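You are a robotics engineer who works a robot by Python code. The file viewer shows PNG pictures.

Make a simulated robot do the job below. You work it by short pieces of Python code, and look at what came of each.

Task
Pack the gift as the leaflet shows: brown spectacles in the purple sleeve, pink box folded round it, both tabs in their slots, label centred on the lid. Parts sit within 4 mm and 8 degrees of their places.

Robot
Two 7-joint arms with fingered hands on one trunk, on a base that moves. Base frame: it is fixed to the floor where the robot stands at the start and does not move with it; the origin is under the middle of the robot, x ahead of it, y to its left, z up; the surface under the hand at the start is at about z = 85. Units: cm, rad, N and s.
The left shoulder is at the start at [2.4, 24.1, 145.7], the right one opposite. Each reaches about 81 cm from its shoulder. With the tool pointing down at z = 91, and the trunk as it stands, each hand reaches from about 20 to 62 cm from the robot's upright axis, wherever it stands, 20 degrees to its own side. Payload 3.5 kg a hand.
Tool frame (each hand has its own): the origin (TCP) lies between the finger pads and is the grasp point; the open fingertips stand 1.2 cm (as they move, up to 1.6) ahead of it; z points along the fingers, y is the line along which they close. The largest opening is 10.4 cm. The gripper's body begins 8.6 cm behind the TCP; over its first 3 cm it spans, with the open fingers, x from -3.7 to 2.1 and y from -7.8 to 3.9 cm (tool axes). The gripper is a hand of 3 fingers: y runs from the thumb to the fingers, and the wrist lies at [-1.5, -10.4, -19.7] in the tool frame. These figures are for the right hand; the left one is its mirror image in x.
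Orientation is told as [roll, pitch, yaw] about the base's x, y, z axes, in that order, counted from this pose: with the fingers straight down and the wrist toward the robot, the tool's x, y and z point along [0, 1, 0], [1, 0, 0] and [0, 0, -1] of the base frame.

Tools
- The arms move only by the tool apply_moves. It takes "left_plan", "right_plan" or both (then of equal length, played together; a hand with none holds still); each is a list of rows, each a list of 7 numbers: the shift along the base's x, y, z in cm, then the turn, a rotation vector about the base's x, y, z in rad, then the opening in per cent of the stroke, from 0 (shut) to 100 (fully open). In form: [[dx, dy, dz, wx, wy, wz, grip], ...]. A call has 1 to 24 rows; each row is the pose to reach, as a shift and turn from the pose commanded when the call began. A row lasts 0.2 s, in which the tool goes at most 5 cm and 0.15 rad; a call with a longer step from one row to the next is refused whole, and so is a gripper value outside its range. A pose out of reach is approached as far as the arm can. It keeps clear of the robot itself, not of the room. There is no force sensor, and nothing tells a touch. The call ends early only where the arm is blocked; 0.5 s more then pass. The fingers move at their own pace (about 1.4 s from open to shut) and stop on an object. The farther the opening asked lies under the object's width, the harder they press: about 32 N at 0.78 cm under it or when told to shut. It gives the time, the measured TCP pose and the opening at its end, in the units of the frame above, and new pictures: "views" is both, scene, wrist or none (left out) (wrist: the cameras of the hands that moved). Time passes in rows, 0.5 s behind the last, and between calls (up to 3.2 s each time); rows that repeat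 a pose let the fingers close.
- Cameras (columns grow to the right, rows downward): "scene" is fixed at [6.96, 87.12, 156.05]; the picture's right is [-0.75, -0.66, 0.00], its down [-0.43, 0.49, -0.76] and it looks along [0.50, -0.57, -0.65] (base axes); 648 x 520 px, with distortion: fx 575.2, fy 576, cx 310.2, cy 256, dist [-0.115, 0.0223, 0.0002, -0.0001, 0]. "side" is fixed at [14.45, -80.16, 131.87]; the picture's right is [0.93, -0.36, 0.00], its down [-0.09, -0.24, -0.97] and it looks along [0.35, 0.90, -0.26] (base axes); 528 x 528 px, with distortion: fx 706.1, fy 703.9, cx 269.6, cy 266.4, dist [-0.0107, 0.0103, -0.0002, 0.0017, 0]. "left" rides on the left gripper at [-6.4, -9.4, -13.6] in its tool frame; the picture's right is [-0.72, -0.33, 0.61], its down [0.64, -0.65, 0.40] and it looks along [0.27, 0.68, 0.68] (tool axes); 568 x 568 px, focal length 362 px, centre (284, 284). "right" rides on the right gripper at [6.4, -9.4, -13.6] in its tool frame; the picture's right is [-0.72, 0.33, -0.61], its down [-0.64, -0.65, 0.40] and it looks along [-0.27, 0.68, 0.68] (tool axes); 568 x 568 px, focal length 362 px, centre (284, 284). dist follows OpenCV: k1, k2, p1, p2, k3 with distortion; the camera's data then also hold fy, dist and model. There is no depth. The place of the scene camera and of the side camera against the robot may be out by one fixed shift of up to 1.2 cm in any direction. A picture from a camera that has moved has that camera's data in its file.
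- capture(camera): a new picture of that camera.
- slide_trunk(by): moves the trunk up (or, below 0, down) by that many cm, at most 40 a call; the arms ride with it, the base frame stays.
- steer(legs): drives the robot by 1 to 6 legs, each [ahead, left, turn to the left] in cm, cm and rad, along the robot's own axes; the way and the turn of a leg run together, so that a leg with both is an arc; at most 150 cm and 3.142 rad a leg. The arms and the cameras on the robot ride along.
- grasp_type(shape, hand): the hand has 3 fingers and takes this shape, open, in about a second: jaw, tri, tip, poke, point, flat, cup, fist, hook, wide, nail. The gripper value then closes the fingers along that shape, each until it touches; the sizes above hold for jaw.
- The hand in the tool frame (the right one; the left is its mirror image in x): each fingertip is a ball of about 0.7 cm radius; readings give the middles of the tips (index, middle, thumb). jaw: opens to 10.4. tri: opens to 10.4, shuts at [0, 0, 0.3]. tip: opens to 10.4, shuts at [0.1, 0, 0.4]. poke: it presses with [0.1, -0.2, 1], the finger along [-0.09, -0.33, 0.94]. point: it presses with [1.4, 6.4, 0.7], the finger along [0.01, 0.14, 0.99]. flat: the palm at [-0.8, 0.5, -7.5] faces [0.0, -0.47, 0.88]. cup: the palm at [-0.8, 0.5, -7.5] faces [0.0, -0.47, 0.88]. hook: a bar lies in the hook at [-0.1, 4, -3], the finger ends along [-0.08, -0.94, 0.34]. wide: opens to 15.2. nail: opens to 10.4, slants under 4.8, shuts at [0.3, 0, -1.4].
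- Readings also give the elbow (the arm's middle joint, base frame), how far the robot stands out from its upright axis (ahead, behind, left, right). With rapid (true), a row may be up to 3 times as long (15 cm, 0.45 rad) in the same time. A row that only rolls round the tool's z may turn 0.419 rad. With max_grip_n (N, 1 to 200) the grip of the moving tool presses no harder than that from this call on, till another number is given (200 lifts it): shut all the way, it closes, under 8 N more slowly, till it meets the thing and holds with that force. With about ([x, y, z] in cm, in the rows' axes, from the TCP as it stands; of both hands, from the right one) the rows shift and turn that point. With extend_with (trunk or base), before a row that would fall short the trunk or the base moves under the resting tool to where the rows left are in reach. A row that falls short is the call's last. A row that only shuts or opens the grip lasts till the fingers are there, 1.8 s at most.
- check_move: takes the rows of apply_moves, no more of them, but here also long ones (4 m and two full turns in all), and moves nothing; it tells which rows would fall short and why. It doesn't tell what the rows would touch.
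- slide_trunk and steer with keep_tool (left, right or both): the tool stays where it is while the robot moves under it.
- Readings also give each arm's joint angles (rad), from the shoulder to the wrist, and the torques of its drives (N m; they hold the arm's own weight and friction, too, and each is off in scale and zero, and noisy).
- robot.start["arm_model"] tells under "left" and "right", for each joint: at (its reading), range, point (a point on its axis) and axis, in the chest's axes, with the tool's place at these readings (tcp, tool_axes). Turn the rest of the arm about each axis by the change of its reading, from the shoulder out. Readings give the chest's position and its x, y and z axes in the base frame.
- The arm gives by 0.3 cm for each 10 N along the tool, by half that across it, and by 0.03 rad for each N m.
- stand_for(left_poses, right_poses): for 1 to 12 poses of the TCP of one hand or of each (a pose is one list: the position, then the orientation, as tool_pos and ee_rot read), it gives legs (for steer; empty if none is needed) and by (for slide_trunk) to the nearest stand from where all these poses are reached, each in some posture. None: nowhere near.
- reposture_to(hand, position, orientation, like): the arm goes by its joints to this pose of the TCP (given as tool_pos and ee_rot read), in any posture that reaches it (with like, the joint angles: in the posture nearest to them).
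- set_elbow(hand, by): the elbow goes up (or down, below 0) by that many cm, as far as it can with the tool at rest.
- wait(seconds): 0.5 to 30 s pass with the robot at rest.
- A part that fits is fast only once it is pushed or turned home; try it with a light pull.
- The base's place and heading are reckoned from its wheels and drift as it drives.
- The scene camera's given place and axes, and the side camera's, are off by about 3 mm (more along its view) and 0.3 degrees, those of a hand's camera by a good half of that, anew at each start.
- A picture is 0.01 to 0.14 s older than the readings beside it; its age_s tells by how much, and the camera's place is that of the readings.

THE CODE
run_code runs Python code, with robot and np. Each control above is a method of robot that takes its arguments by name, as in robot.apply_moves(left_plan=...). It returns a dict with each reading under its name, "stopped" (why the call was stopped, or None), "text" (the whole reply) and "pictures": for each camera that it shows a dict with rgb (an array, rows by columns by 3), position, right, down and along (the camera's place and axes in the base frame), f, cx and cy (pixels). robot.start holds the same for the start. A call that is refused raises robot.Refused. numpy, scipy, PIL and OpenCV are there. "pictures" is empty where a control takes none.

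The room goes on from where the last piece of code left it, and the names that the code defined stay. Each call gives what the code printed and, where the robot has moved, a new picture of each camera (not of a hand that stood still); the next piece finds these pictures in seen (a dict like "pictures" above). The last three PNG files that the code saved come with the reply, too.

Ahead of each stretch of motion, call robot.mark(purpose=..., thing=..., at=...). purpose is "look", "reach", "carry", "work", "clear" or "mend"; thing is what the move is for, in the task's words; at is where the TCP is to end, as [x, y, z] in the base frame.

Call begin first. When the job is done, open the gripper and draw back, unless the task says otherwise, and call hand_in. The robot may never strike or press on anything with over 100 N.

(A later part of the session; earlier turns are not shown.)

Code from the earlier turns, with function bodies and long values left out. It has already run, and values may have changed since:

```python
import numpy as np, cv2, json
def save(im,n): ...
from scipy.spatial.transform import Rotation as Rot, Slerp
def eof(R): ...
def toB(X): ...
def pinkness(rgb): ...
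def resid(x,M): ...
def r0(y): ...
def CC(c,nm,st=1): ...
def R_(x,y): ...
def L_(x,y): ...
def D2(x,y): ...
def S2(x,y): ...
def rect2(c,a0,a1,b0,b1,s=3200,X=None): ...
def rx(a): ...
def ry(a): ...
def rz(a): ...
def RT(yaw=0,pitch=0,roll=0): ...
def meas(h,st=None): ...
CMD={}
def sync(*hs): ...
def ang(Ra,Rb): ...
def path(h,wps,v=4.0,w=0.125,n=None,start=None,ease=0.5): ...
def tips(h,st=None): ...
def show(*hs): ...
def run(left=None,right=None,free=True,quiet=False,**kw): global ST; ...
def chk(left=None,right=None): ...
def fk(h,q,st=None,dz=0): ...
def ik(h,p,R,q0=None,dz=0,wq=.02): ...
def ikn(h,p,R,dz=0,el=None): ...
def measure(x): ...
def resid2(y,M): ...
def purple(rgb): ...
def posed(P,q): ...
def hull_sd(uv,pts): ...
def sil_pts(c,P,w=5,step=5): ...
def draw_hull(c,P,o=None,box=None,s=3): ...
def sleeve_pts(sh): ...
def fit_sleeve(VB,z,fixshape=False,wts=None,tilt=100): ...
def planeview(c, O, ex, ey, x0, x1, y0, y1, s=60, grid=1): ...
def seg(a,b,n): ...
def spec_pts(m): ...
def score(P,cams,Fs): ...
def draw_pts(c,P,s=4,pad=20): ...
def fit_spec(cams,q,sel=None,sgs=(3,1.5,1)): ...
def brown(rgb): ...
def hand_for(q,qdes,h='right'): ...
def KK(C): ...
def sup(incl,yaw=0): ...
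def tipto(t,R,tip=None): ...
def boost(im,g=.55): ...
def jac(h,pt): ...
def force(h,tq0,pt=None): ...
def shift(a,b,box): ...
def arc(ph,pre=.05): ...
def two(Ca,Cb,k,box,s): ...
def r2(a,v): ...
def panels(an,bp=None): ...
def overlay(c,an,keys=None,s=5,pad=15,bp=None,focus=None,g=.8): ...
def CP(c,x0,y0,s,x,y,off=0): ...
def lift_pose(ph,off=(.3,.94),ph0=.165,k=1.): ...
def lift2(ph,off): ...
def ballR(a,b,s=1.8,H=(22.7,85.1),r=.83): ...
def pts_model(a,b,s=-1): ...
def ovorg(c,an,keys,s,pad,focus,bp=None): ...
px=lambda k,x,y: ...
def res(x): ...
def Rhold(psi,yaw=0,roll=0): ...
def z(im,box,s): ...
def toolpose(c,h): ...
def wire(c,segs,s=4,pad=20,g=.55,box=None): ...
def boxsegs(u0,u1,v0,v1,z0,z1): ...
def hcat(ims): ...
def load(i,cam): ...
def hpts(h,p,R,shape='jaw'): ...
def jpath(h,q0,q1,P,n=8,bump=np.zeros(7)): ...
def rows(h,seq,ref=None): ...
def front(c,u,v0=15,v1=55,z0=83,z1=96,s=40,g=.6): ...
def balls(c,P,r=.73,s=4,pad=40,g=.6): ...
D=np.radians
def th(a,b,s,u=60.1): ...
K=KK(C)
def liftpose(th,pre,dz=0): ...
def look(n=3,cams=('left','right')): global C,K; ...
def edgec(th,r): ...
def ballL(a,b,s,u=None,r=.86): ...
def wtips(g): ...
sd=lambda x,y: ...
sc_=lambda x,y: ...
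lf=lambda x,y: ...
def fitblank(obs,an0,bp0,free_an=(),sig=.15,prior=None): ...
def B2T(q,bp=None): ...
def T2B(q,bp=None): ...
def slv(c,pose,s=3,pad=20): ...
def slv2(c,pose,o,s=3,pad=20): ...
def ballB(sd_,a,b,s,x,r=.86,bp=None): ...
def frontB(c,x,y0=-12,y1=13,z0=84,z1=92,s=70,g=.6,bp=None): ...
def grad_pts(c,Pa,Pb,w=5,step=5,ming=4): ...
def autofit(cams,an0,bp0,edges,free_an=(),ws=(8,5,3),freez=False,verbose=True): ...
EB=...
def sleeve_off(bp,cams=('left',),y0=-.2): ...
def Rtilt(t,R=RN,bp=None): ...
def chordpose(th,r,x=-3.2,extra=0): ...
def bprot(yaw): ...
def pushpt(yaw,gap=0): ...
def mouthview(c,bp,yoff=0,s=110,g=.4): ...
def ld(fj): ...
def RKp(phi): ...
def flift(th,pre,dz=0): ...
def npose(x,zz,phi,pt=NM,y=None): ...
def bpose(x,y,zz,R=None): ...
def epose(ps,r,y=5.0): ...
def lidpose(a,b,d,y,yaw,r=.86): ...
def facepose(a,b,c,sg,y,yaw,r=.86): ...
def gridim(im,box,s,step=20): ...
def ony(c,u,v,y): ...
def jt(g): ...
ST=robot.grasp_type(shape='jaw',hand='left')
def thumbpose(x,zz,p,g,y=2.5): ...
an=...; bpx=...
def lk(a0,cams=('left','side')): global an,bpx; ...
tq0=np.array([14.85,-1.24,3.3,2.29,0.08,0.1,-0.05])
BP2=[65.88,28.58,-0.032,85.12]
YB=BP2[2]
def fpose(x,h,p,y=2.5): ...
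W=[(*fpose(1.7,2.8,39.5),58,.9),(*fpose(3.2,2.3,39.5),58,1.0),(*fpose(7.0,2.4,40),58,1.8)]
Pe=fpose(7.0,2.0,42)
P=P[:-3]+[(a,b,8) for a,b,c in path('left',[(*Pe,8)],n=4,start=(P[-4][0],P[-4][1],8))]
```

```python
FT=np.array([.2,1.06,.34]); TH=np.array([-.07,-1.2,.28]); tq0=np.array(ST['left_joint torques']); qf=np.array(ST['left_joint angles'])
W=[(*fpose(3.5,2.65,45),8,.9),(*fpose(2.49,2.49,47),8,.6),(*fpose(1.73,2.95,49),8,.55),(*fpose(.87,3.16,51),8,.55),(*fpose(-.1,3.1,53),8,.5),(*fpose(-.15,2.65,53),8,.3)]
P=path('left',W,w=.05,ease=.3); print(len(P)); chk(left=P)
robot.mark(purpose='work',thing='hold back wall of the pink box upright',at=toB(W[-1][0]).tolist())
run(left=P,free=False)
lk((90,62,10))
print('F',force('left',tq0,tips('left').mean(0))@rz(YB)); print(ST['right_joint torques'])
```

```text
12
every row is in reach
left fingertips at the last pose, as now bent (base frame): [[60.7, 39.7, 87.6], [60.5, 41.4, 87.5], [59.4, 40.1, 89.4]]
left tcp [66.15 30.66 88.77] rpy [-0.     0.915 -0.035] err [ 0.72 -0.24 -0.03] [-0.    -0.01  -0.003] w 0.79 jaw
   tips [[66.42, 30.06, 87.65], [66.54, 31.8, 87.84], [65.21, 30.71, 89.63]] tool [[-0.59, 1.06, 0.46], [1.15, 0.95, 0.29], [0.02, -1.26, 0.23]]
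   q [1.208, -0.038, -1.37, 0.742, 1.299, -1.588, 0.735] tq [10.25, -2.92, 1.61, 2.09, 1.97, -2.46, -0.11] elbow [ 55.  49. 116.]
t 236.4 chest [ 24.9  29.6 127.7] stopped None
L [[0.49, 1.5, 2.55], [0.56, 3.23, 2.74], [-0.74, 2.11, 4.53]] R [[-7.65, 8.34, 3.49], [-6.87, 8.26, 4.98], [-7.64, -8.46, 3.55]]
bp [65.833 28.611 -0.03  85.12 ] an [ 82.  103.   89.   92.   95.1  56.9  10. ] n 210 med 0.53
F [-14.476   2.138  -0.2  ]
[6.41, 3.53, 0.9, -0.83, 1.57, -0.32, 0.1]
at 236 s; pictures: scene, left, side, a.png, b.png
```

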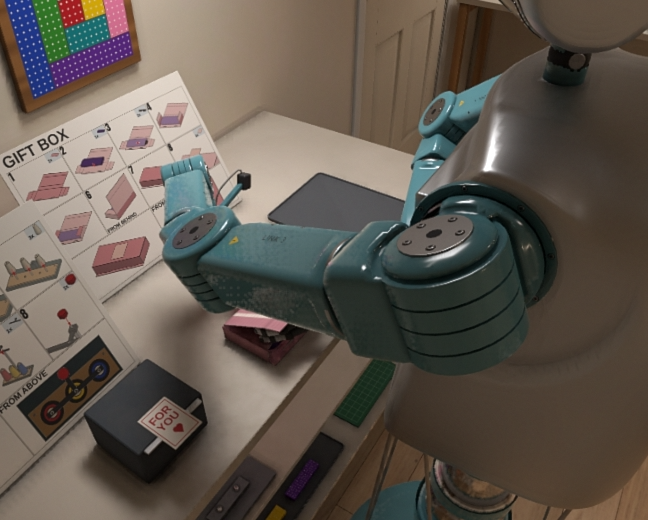

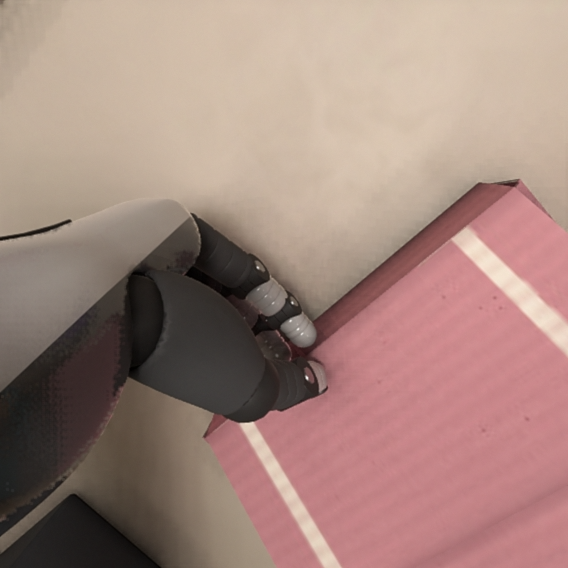

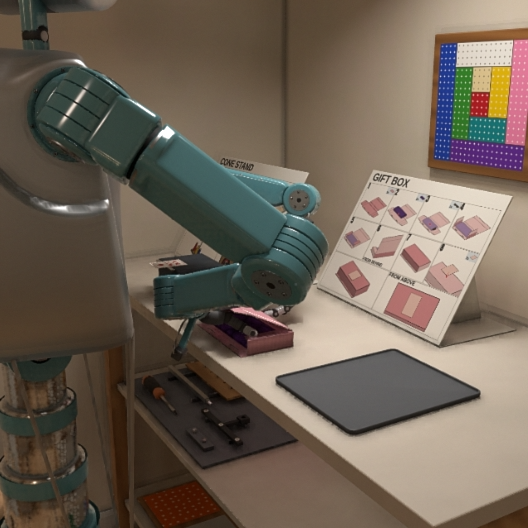

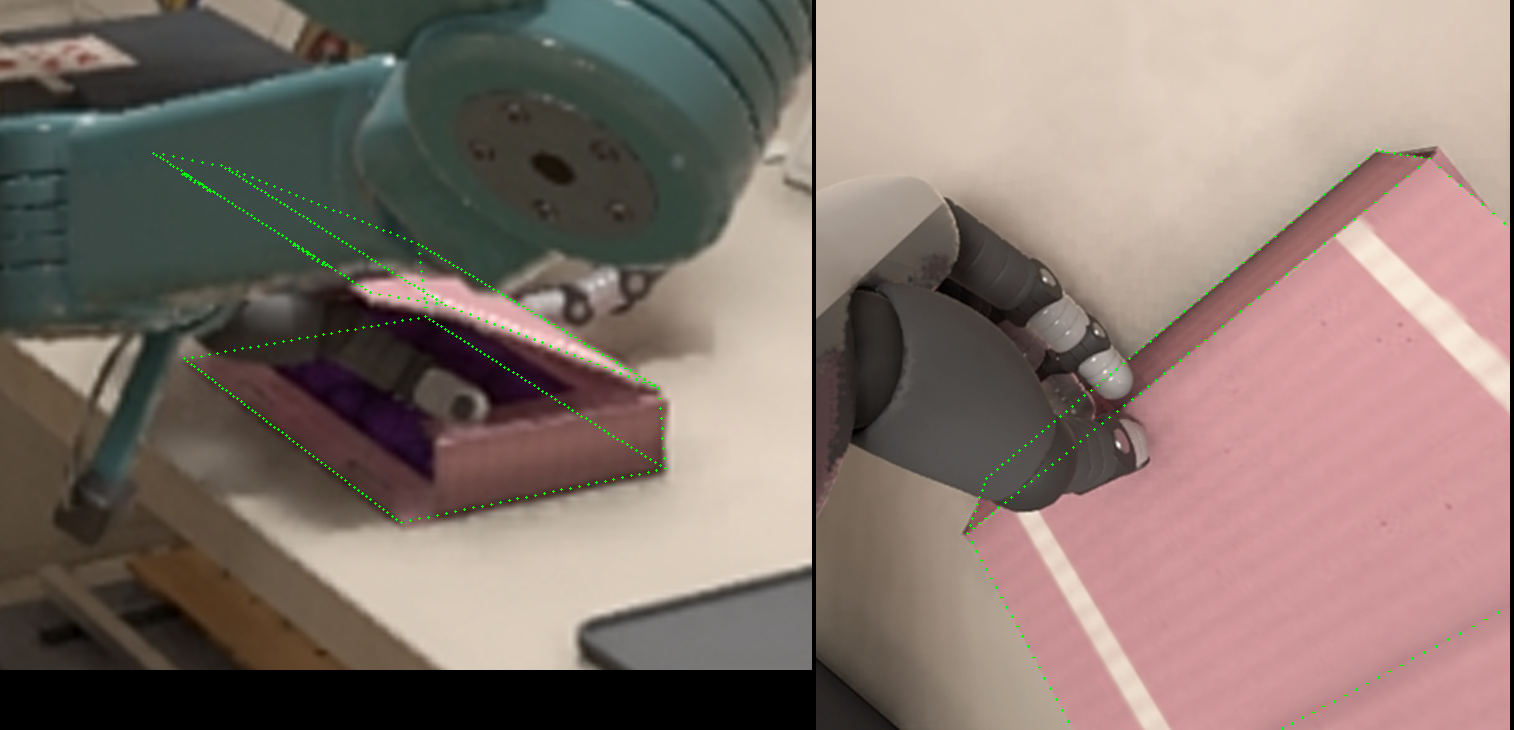

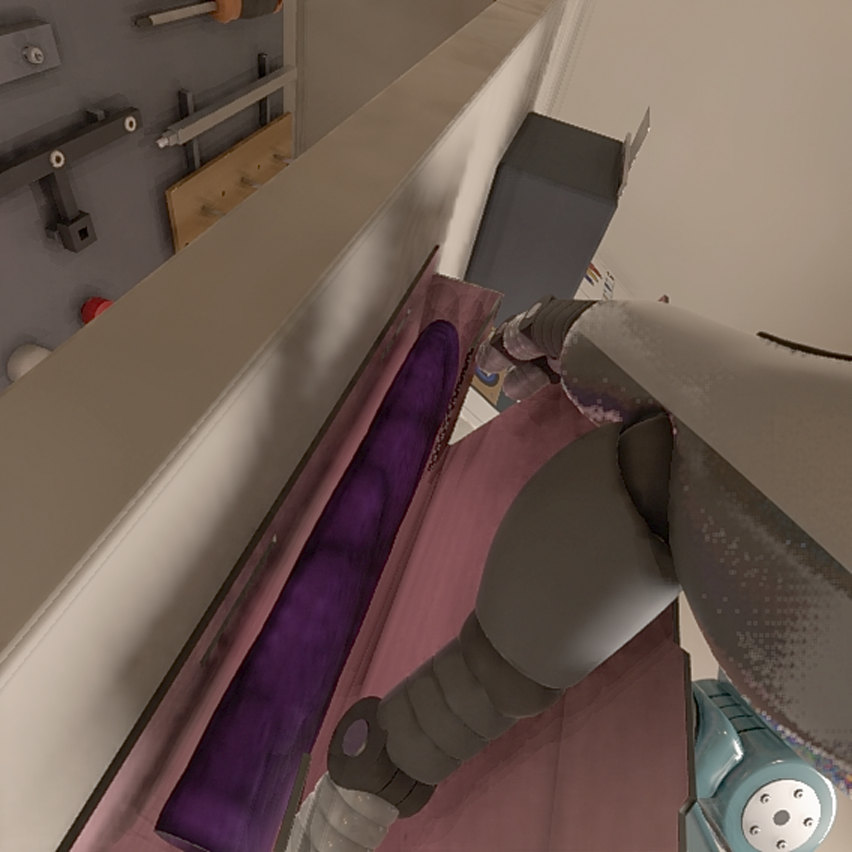

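```python
W=[(*fpose(0.0,2.05,53),8,.25)]
P=path('left',W,n=3,ease=.3)
robot.mark(purpose='work',thing='hold the pink box down at its rear corner',at=toB(W[-1][0]).tolist())
run(left=P,free=False)
lk((92,60,10))
print('F',force('left',tq0,tips('left').mean(0))@rz(YB)); print(ST['right_joint torques'])
```

```text
left tcp [66.33 30.83 88.53] rpy [-0.002  0.922 -0.034] err [ 0.75 -0.06  0.33] [-0.001 -0.003 -0.   ] w 0.79 jaw
   tips [[66.59, 30.23, 87.41], [66.67, 31.87, 87.35], [65.19, 30.85, 89.46]] tool [[-0.59, 1.06, 0.46], [1.05, 1.12, 0.47], [-0.02, -1.43, 0.35]]
   q [1.229, -0.051, -1.433, 0.703, 1.363, -1.56, 0.719] tq [7.72, -1.89, 1.0, 2.28, 1.14, -1.22, -0.03] elbow [ 55.  49. 116.]
t 237.6 chest [ 24.8  29.7 127.7] stopped None
L [[0.65, 1.68, 2.31], [0.68, 3.32, 2.25], [-0.76, 2.25, 4.36]] R [[-7.72, 8.29, 3.46], [-6.86, 8.29, 4.97], [-7.63, -8.44, 3.54]]
bp [65.747 28.716 -0.026 85.12 ] an [ 82.  103.   89.   92.   94.7  60.7  10. ] n 207 med 0.48
F [-11.526   0.632  -8.9  ]
[5.75, 3.51, 1.15, -0.63, 1.54, -0.23, 0.08]
at 238 s; pictures: scene, left, side, a.png, b.png
```

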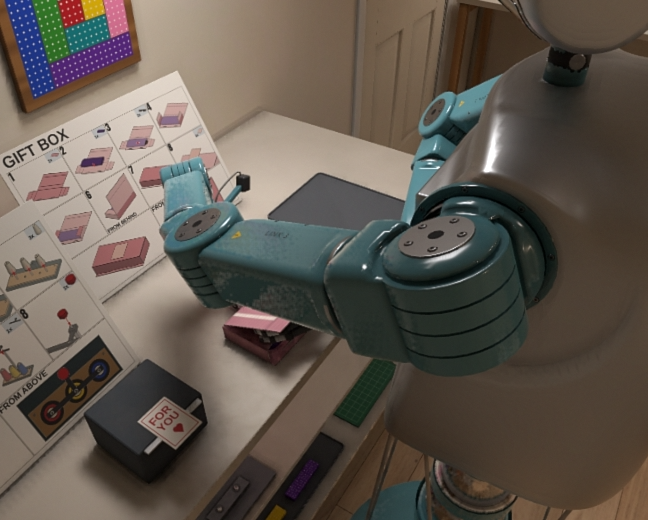

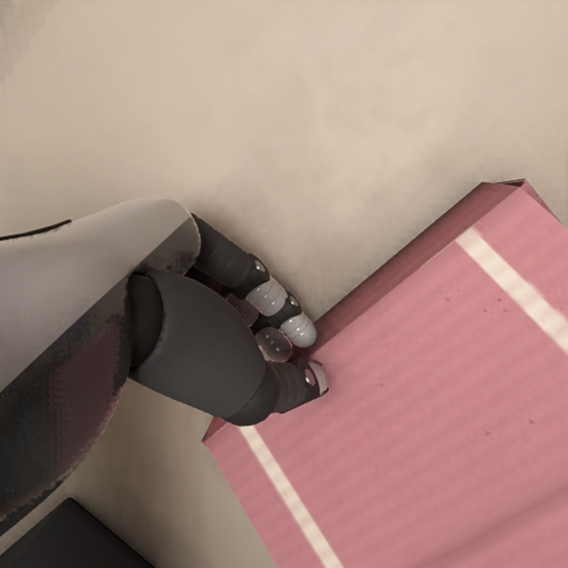

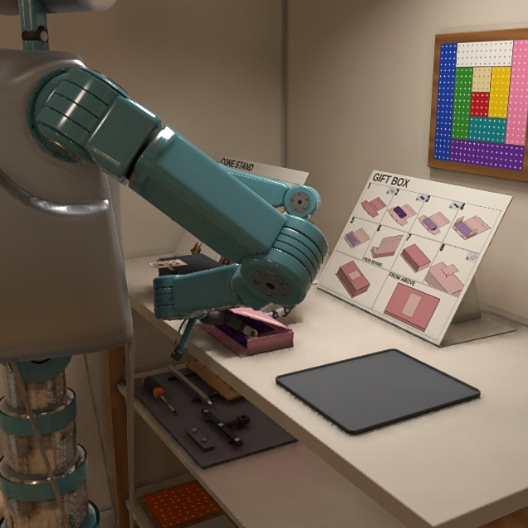

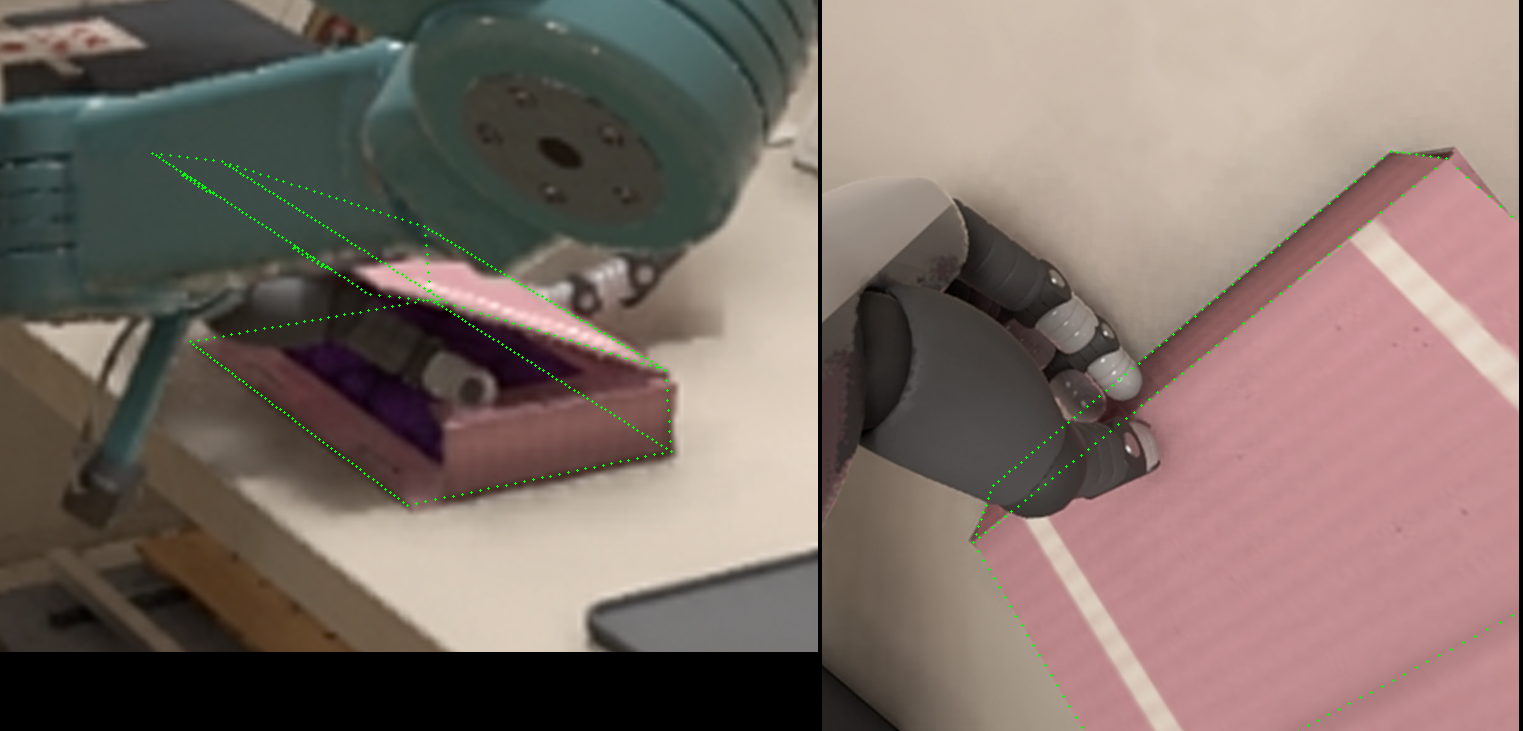

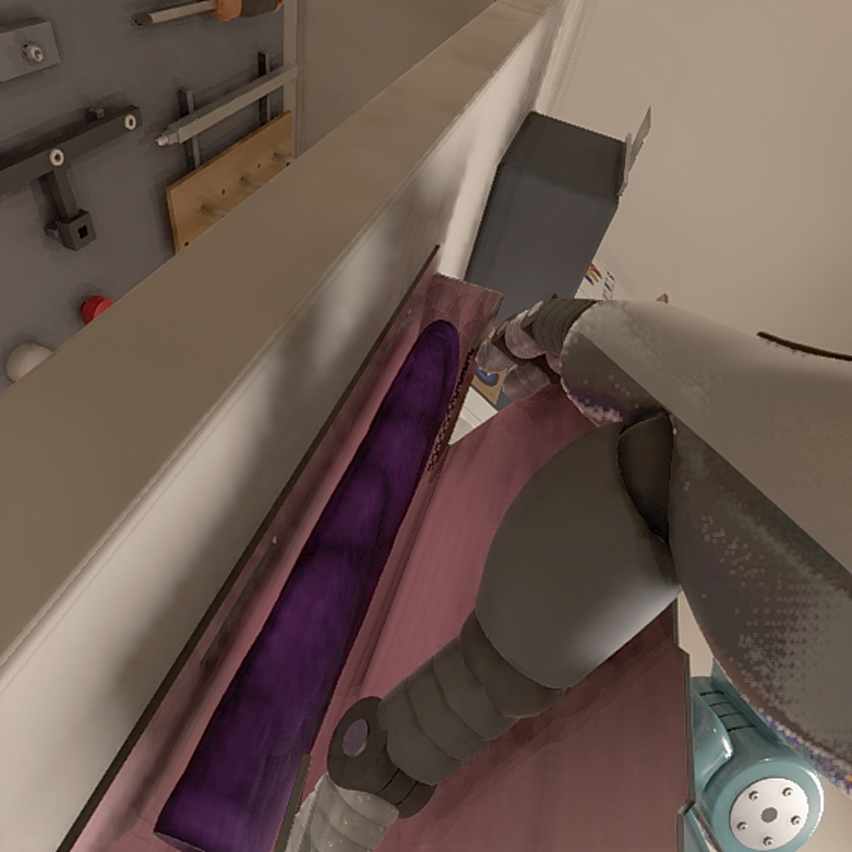

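```python
MW=np.array([.3,-.1,-1.45])
p0,R0c=CMD['right']; print('cmd mid',(T2B(p0+R0c@MW)-[0,0,85.1]).round(2), eof(R0c).round(3), Rot.from_matrix(R0c@Rhold(D(28),YB,0).T).as_rotvec().round(3))
m0=T2B(p0+R0c@MW)-[0,0,85.1]
def rpose(x,h,psi,y=None,yaw=0,roll=0,tip=None):
    R=Rhold(D(psi),YB+yaw,roll); return tipto(B2T([x,m0[1] if y is None else y,85.1+h]),R,MW if tip is None else tip),R
dR=Rot.from_matrix(R0c@Rhold(D(28),YB,0).T).as_rotvec()
WR=[(*rpose(m0[0]-.1,m0[2]+.85,28,roll=dR[0],yaw=dR[2]),100,.4),(*rpose(-10.5,m0[2]+.95,29,roll=.01),100,1.0),(*rpose(-14.7,m0[2]+1.0,37),100,1.2),(*rpose(-14.7,5.9,40),100,1.2)]
PR=path('right',WR,ease=.2); print(len(PR)); chk(right=PR)
for p_,R_,g in PR: print((T2B(p_+R_@MW)-[0,0,85.1]).round(2),(p_+R_@[-1.5,-10.4,-19.7]).round(1))
```

```text
cmd mid [-7.28 -0.01  2.95] [-1.082 -0.022  1.532] [ 0.022 -0.001 -0.007]
12
right hand would fall short: row 11, 12 (row 11: the arm would meet the robot's body; short by 0.6 cm and 0.035 rad; the last pose is in reach with the trunk moved by 5.0 cm; with extend_with the robot looks for a place from which the rows are in reach)
right fingertips at the last pose, as now bent (base frame): [[45.1, 44.5, 90.6], [46.3, 44.8, 91.9], [47.3, 28.0, 91.3]]
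[-7.29 -0.01  3.38] [42.9 18.9 98.4]
[-7.34 -0.01  3.71] [42.9 18.9 98.7]
[-7.47 -0.01  3.82] [42.8 18.9 98.9]
[-8.17 -0.01  3.86] [42.1 18.9 99. ]
[-9.28 -0.01  3.89] [41.1 18.9 99.2]
[-10.42  -0.01   3.9 ] [40.  19.  99.3]
[-11.62  -0.01   3.93] [39.2 19.  99.9]
[-13.03  -0.01   3.93] [ 38.2  19.1 100.4]
[-14.19  -0.01   3.93] [ 37.4  19.1 100.9]
[-14.7   -0.01   3.95] [ 37.3  19.2 101.4]
[-14.71  -0.01   4.61] [ 37.7  19.2 102.5]
[-14.7   -0.01   5.9 ] [ 38.   19.2 104.1]
at 238 s; pictures: scene, side
```

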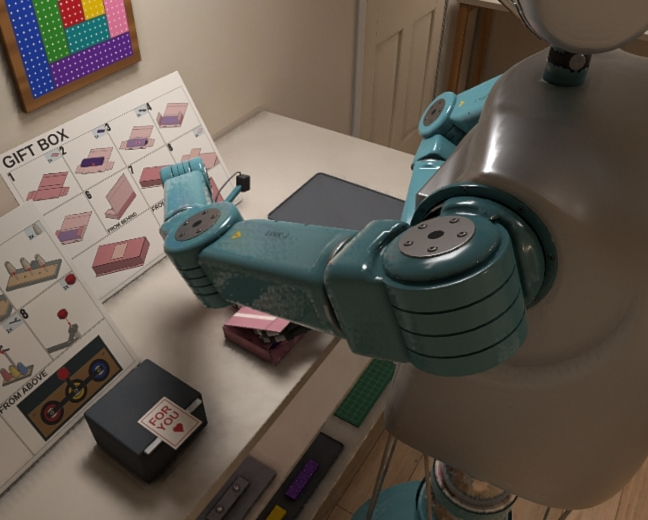

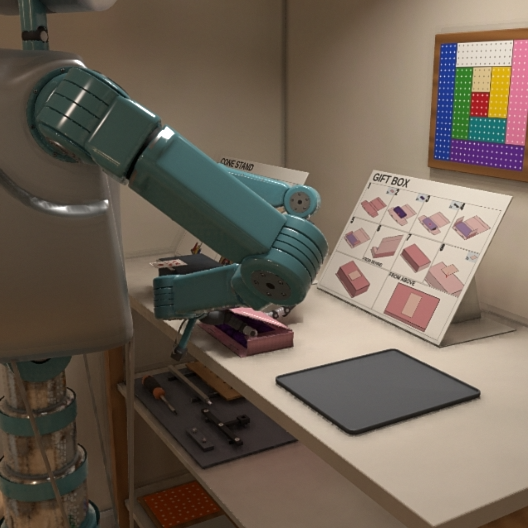

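```python
WR=[(*rpose(m0[0]-.1,m0[2]+.85,28,roll=dR[0],yaw=dR[2]),100,.4),(*rpose(-10.5,m0[2]+.95,29,roll=.01),100,1.0),(*rpose(-14.6,m0[2]+1.0,39,y=-1.5,yaw=.07),100,1.2),(*rpose(-14.6,5.9,45,y=-1.5,yaw=.07),100,1.2)]
PR=path('right',WR,ease=.2); print(len(PR)); chk(right=PR)
for p_,R_,g in PR: print((T2B(p_+np.array([[.07,-8.45,-1.4],[-1.1,8.25,-1.38]])@R_.T)-[0,0,85.1]).round(2).tolist(),(p_+R_@[-1.5,-10.4,-19.7]).round(1))
```

```text
12
every row is in reach
right fingertips at the last pose, as now bent (base frame): [[44.8, 42.9, 90.7], [46.0, 43.3, 91.8], [48.2, 26.6, 91.3]]
[[-7.2, -8.36, 3.38], [-6.52, 8.31, 4.77]] [42.9 18.9 98.4]
[[-7.25, -8.36, 3.71], [-6.56, 8.31, 5.1]] [42.9 18.9 98.7]
[[-7.38, -8.36, 3.83], [-6.71, 8.31, 5.2]] [42.8 18.9 98.9]
[[-8.09, -8.35, 3.9], [-7.44, 8.32, 5.2]] [42.1 18.9 99. ]
[[-9.2, -8.35, 3.95], [-8.58, 8.34, 5.2]] [41.1 19.  99.2]
[[-10.31, -8.36, 4.0], [-9.73, 8.33, 5.18]] [40.  19.  99.3]
[[-11.33, -8.6, 4.05], [-10.98, 8.1, 5.15]] [ 39.5  18.5 100. ]
[[-12.5, -9.09, 4.06], [-12.4, 7.62, 5.08]] [ 38.8  17.9 100.7]
[[-13.45, -9.56, 4.07], [-13.59, 7.15, 5.02]] [ 38.4  17.2 101.3]
[[-13.84, -9.81, 4.09], [-14.22, 6.9, 5.0]] [ 38.5  16.8 101.9]
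[[-13.84, -9.82, 4.72], [-14.22, 6.9, 5.57]] [ 39.2  16.8 103.2]
[[-13.82, -9.82, 6.03], [-14.15, 6.9, 6.84]] [ 40.   16.8 105.2]
at 238 s; pictures: scene, side
```

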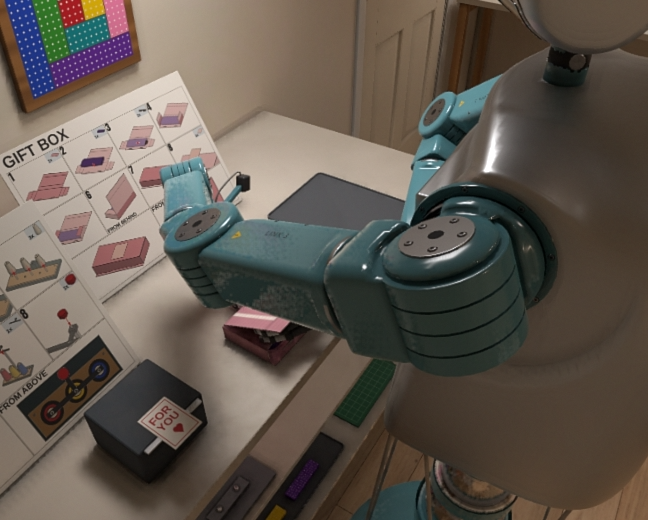

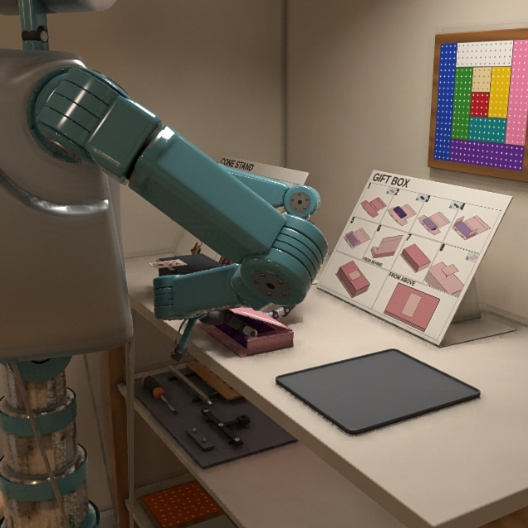

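```python
PL=path('left',[(*fpose(.15,1.55,51),8)],n=2,ease=0)
PL+=path('left',[(*fpose(.12,1.05,48),8)],n=10,ease=0,start=PL[-1])
hold=(CMD['right'][0],CMD['right'][1],100)
PRa=[hold,hold]+PR; PL+=[PL[-1]]*(len(PRa)-len(PL))
robot.mark(purpose='clear',thing='side flaps of the pink box (the lid takes over)',at=toB(WR[-1][0]).tolist())
run(left=PL[:6],right=PRa[:6],free=False)
lk((92,62,10))
print('F',force('left',tq0,tips('left').mean(0))@rz(YB)); print(ST['right_joint torques'])
```

```text
left tcp [66.22 30.72 88.12] rpy [-0.016  0.879 -0.045] err [ 0.56 -0.17  0.64] [-0.01   0.01  -0.001] w 0.79 jaw
   tips [[66.53, 30.11, 87.02], [66.62, 31.78, 87.05], [64.65, 30.9, 89.33]] tool [[-0.59, 1.06, 0.46], [1.08, 1.05, 0.4], [0.12, -1.94, 0.45]]
   q [1.22, -0.009, -1.435, 0.803, 1.339, -1.531, 0.775] tq [4.11, -1.44, -0.85, 0.64, -0.72, 0.87, -0.02] elbow [ 54.  50. 115.]
right tcp [59.15 28.83 88.54] rpy [-1.076 -0.02   1.534] err [ 0.05 -0.06  0.  ] [ 0.003 -0.001 -0.001] w 15.13 wide
   tips [[57.96, 36.88, 88.59], [58.76, 37.07, 90.33], [57.49, 20.63, 89.18]] tool [[0.8, 8.0, -1.26], [-1.1, 8.25, -1.38], [-0.06, -8.25, -1.58]]
   q [1.002, 0.482, -2.058, 2.051, -0.646, -1.117, 0.503] tq [6.53, -0.29, 3.18, 4.07, -0.02, 0.03, 0.13] elbow [ 48.  -6. 110.]
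t 239.6 chest [ 25.   29.6 127.6] stopped None
L [[0.6, 1.55, 1.92], [0.64, 3.22, 1.95], [-1.31, 2.28, 4.23]] R [[-8.18, 8.05, 3.49], [-7.38, 8.26, 5.23], [-8.13, -8.22, 4.08]]
bp [65.17  28.387 -0.033 85.12 ] an [ 82.  103.   89.   92.   72.5  84.5  10. ] n 189 med 0.8
F [ -4.94   -1.959 -24.2  ]
[6.53, -0.29, 3.18, 4.07, -0.02, 0.03, 0.13]
at 240 s; pictures: scene, right, left, side, a.png, b.png
```

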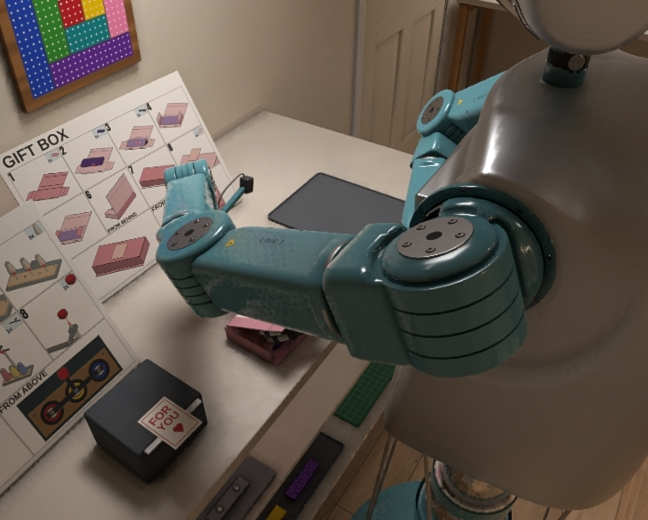

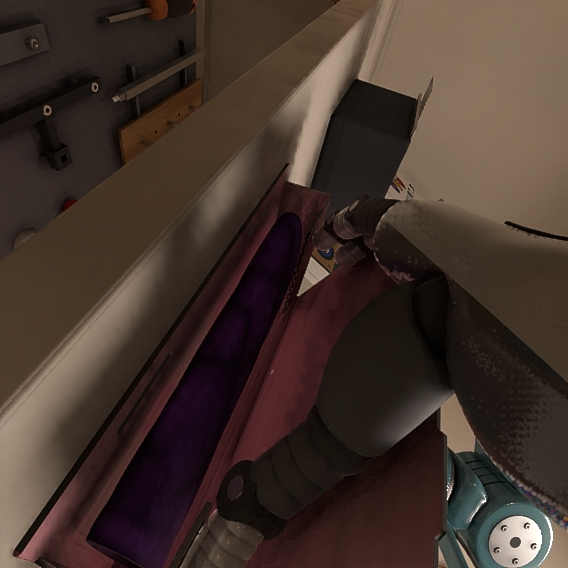

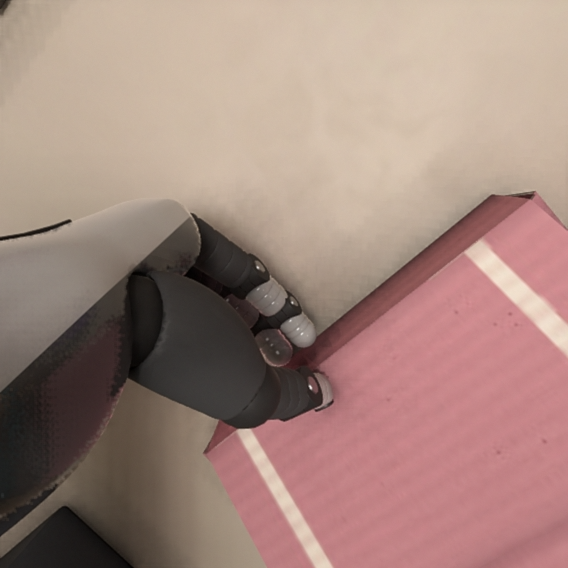

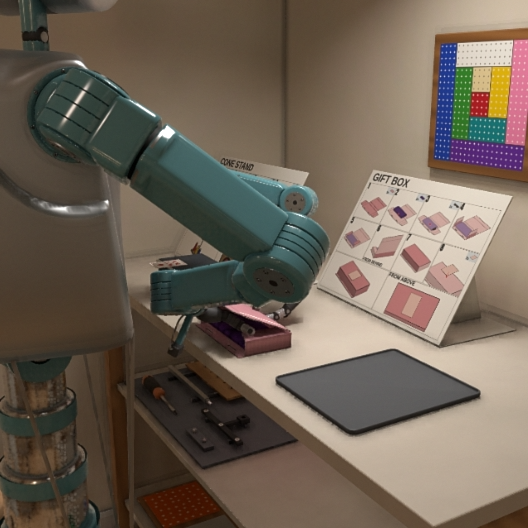

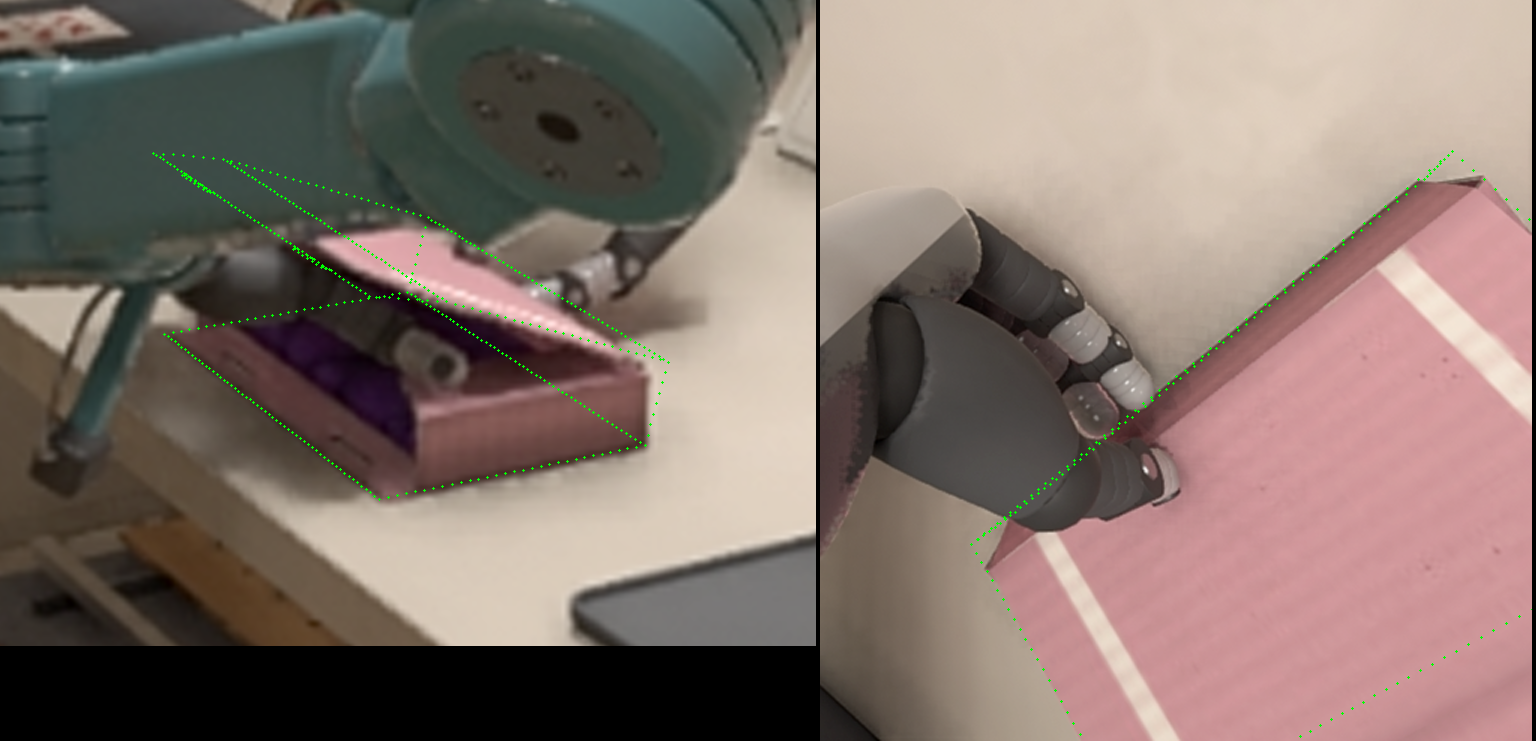

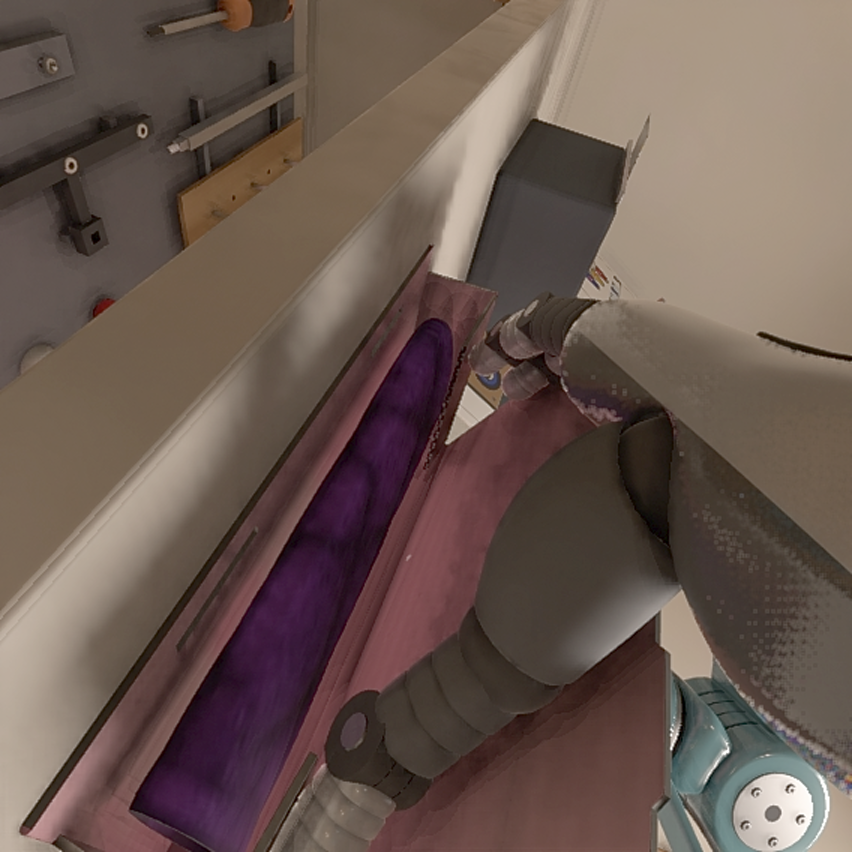

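```python
def lk(a0,cams=('left','side'),bp0=None,ed=None,fa=(4,5),ws=(8,6,4,3),shot=True):
    global an,bpx
    if shot: look(4,['left','right','side','scene'])
    print('L',(T2B(tips('left'))-[0,0,85.1]).round(2).tolist(),'R',(T2B(tips('right'))-[0,0,85.1]).round(2).tolist())
    an,bpx=autofit(list(cams),D([82,103,89,92,*a0]),bp0 or BP2,ed or EB[:3]+[('back',0),('back',1),('back',3),('lid',0),('lid',2)],fa,ws=ws)
    save(hcat([overlay(K['side'],an,['back','lid','front','tabL','tabR','base'],s=5,bp=bpx,pad=20),overlay(K['left'],an,['back','lid','front','tabL','tabR'],s=1.4,bp=bpx,pad=100)]),'a.png')
    save(overlay(K['right'],an,['base','slotL','slotR','front','tabL','tabR','wallL','wallR'],s=1.8,bp=bpx,pad=60,g=.6),'b.png')
lk((93,64,10),bp0=[65.25,28.6,-.033,85.12])
```

```text
L [[0.6, 1.55, 1.92], [0.64, 3.22, 1.95], [-1.31, 2.28, 4.23]] R [[-8.18, 8.05, 3.49], [-7.38, 8.26, 5.23], [-8.13, -8.22, 4.08]]
bp [65.304 28.536 -0.034 85.12 ] an [ 82.  103.   89.   92.   94.9  60.2  10. ] n 230 med 0.39
at 240 s; pictures: a.png, b.png
```

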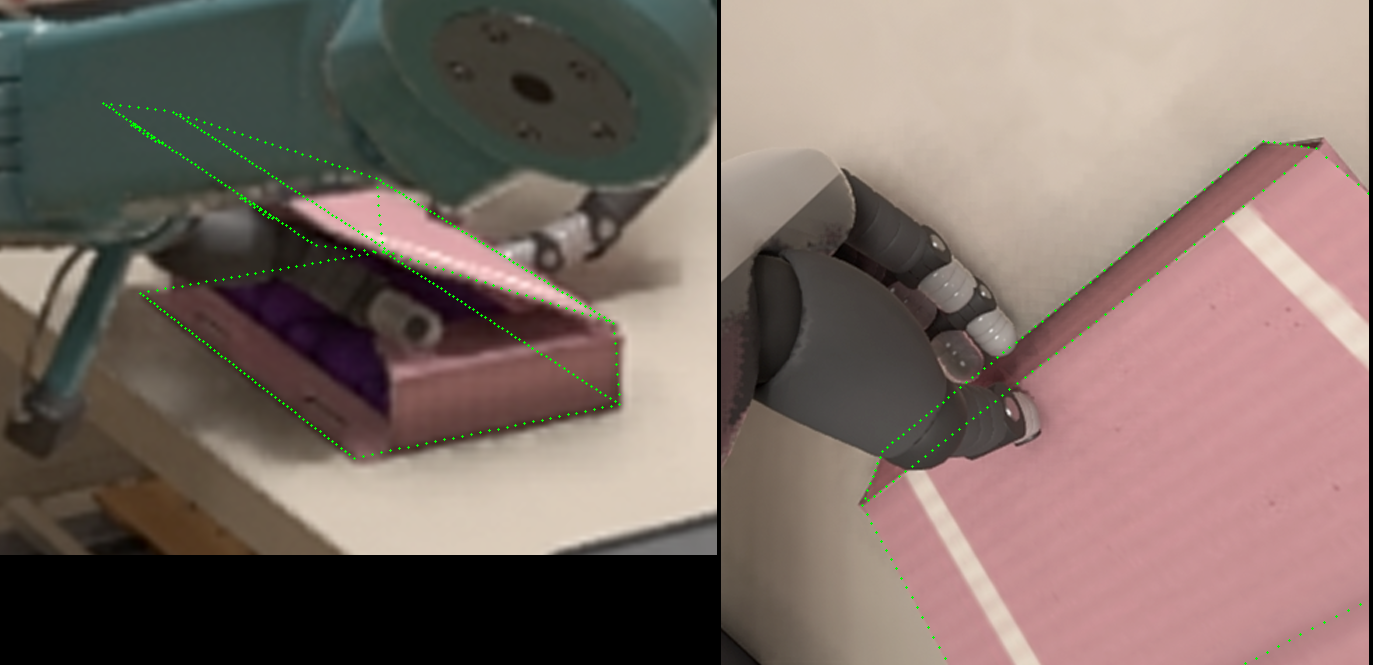

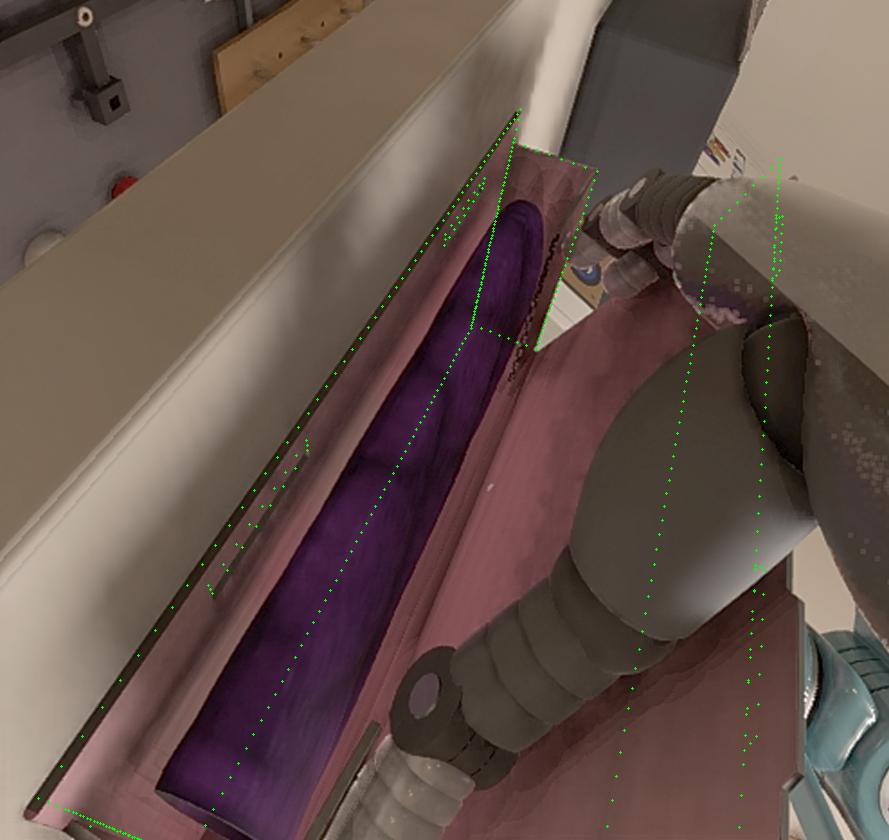

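```python
WR=[(*rpose(-10.8,m0[2]+1.05,29,roll=.01),100,1.0),(*rpose(-15.2,m0[2]+1.1,40,y=-1.8,yaw=.07),100,1.2),(*rpose(-15.2,5.9,46,y=-1.8,yaw=.07),100,1.2)]
PR=path('right',WR,ease=.25); print(len(PR)); chk(right=PR)
PL=path('left',[(*fpose(.12,1.15,50),8)],n=len(PR)-2,ease=0)
print((T2B(CMD['left'][0]+CMD['left'][1]@FT)-[0,0,85.1]).round(2))
```

```text
9
every row is in reach
right fingertips at the last pose, as now bent (base frame): [[44.3, 42.4, 90.5], [45.5, 42.9, 91.8], [47.6, 26.3, 91.2]]
[0.14 2.5  1.35]
at 240 s; pictures: scene, side
```

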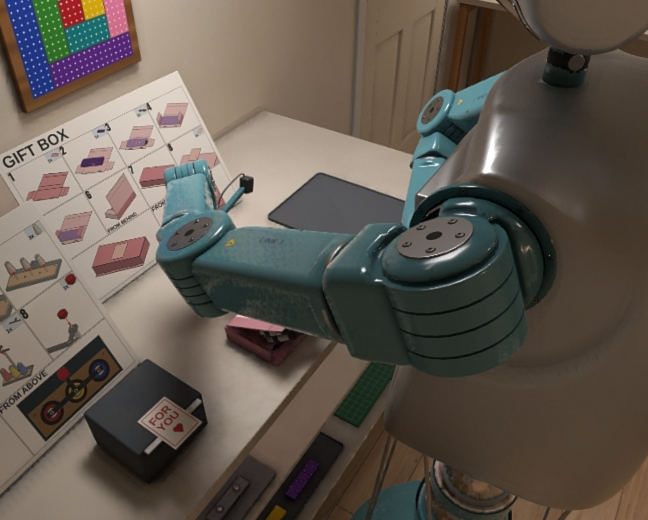

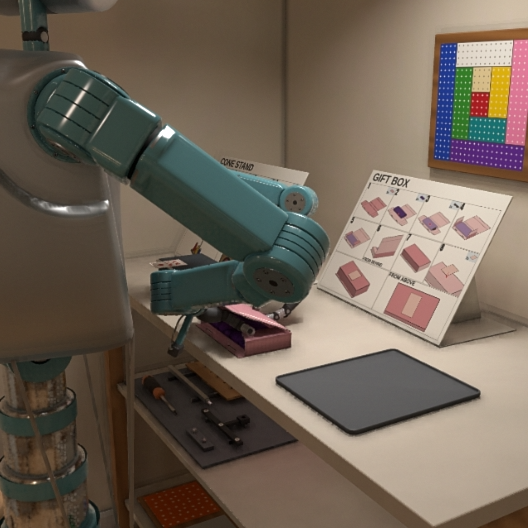

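```python
PL=path('left',[(*fpose(.08,1.05,50),8)],n=len(PR)-2,ease=0)
robot.mark(purpose='clear',thing='side flaps of the pink box (the lid takes over)',at=toB(WR[-1][0]).tolist())
run(left=PL,right=PR,free=['right'])
lk((93,86,8),bp0=[65.25,28.55,-.033,85.12],ws=(12,8,5,3))
print('F',force('left',tq0,tips('left').mean(0))@rz(YB)); print(ST['right_joint torques'])
```

```text
left tcp [66.19 30.67 88.17] rpy [-0.014  0.879 -0.047] err [ 0.57 -0.22  0.99] [-0.009  0.007 -0.004] w 0.69 jaw
   tips [[66.49, 30.06, 87.07], [66.59, 31.73, 87.1], [65.36, 30.74, 88.69]] tool [[-0.59, 1.06, 0.46], [1.08, 1.05, 0.4], [0.03, -0.93, 0.3]]
   q [1.22, -0.014, -1.435, 0.796, 1.337, -1.531, 0.771] tq [0.75, -0.74, -1.68, 0.3, -1.35, 2.32, 0.16] elbow [ 55.  50. 115.]
right tcp [51.85 27.17 90.09] rpy [-0.773 -0.002  1.61 ] err [ 0.   -0.25 -0.08] [ 0.002 -0.005  0.001] w 15.17 wide
   tips [[50.08, 35.28, 90.78], [51.35, 35.4, 91.86], [51.05, 18.72, 91.15]] tool [[0.57, 8.18, -1.5], [-1.1, 8.25, -1.38], [0.06, -8.41, -1.56]]
   q [1.093, 0.588, -2.086, 2.344, -0.326, -1.091, 0.436] tq [7.66, -0.07, 4.29, 4.17, -0.57, 0.11, 0.15] elbow [ 49.  -9. 112.]
t 242.7 chest [ 24.9  29.5 127.7] stopped None
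L [[0.56, 1.5, 1.97], [0.61, 3.17, 2.0], [-0.58, 2.14, 3.59]] R [[-16.01, 6.19, 5.68], [-14.74, 6.35, 6.76], [-14.51, -10.33, 6.05]]
bp [65.073 28.493 -0.035 85.12 ] an [ 82.  103.   89.   92.   85.1  93.3   8. ] n 226 med 0.54
F [ -1.952  -4.665 -35.   ]
[7.66, -0.07, 4.29, 4.17, -0.57, 0.11, 0.15]
at 243 s; pictures: scene, right, side, a.png, b.png
```

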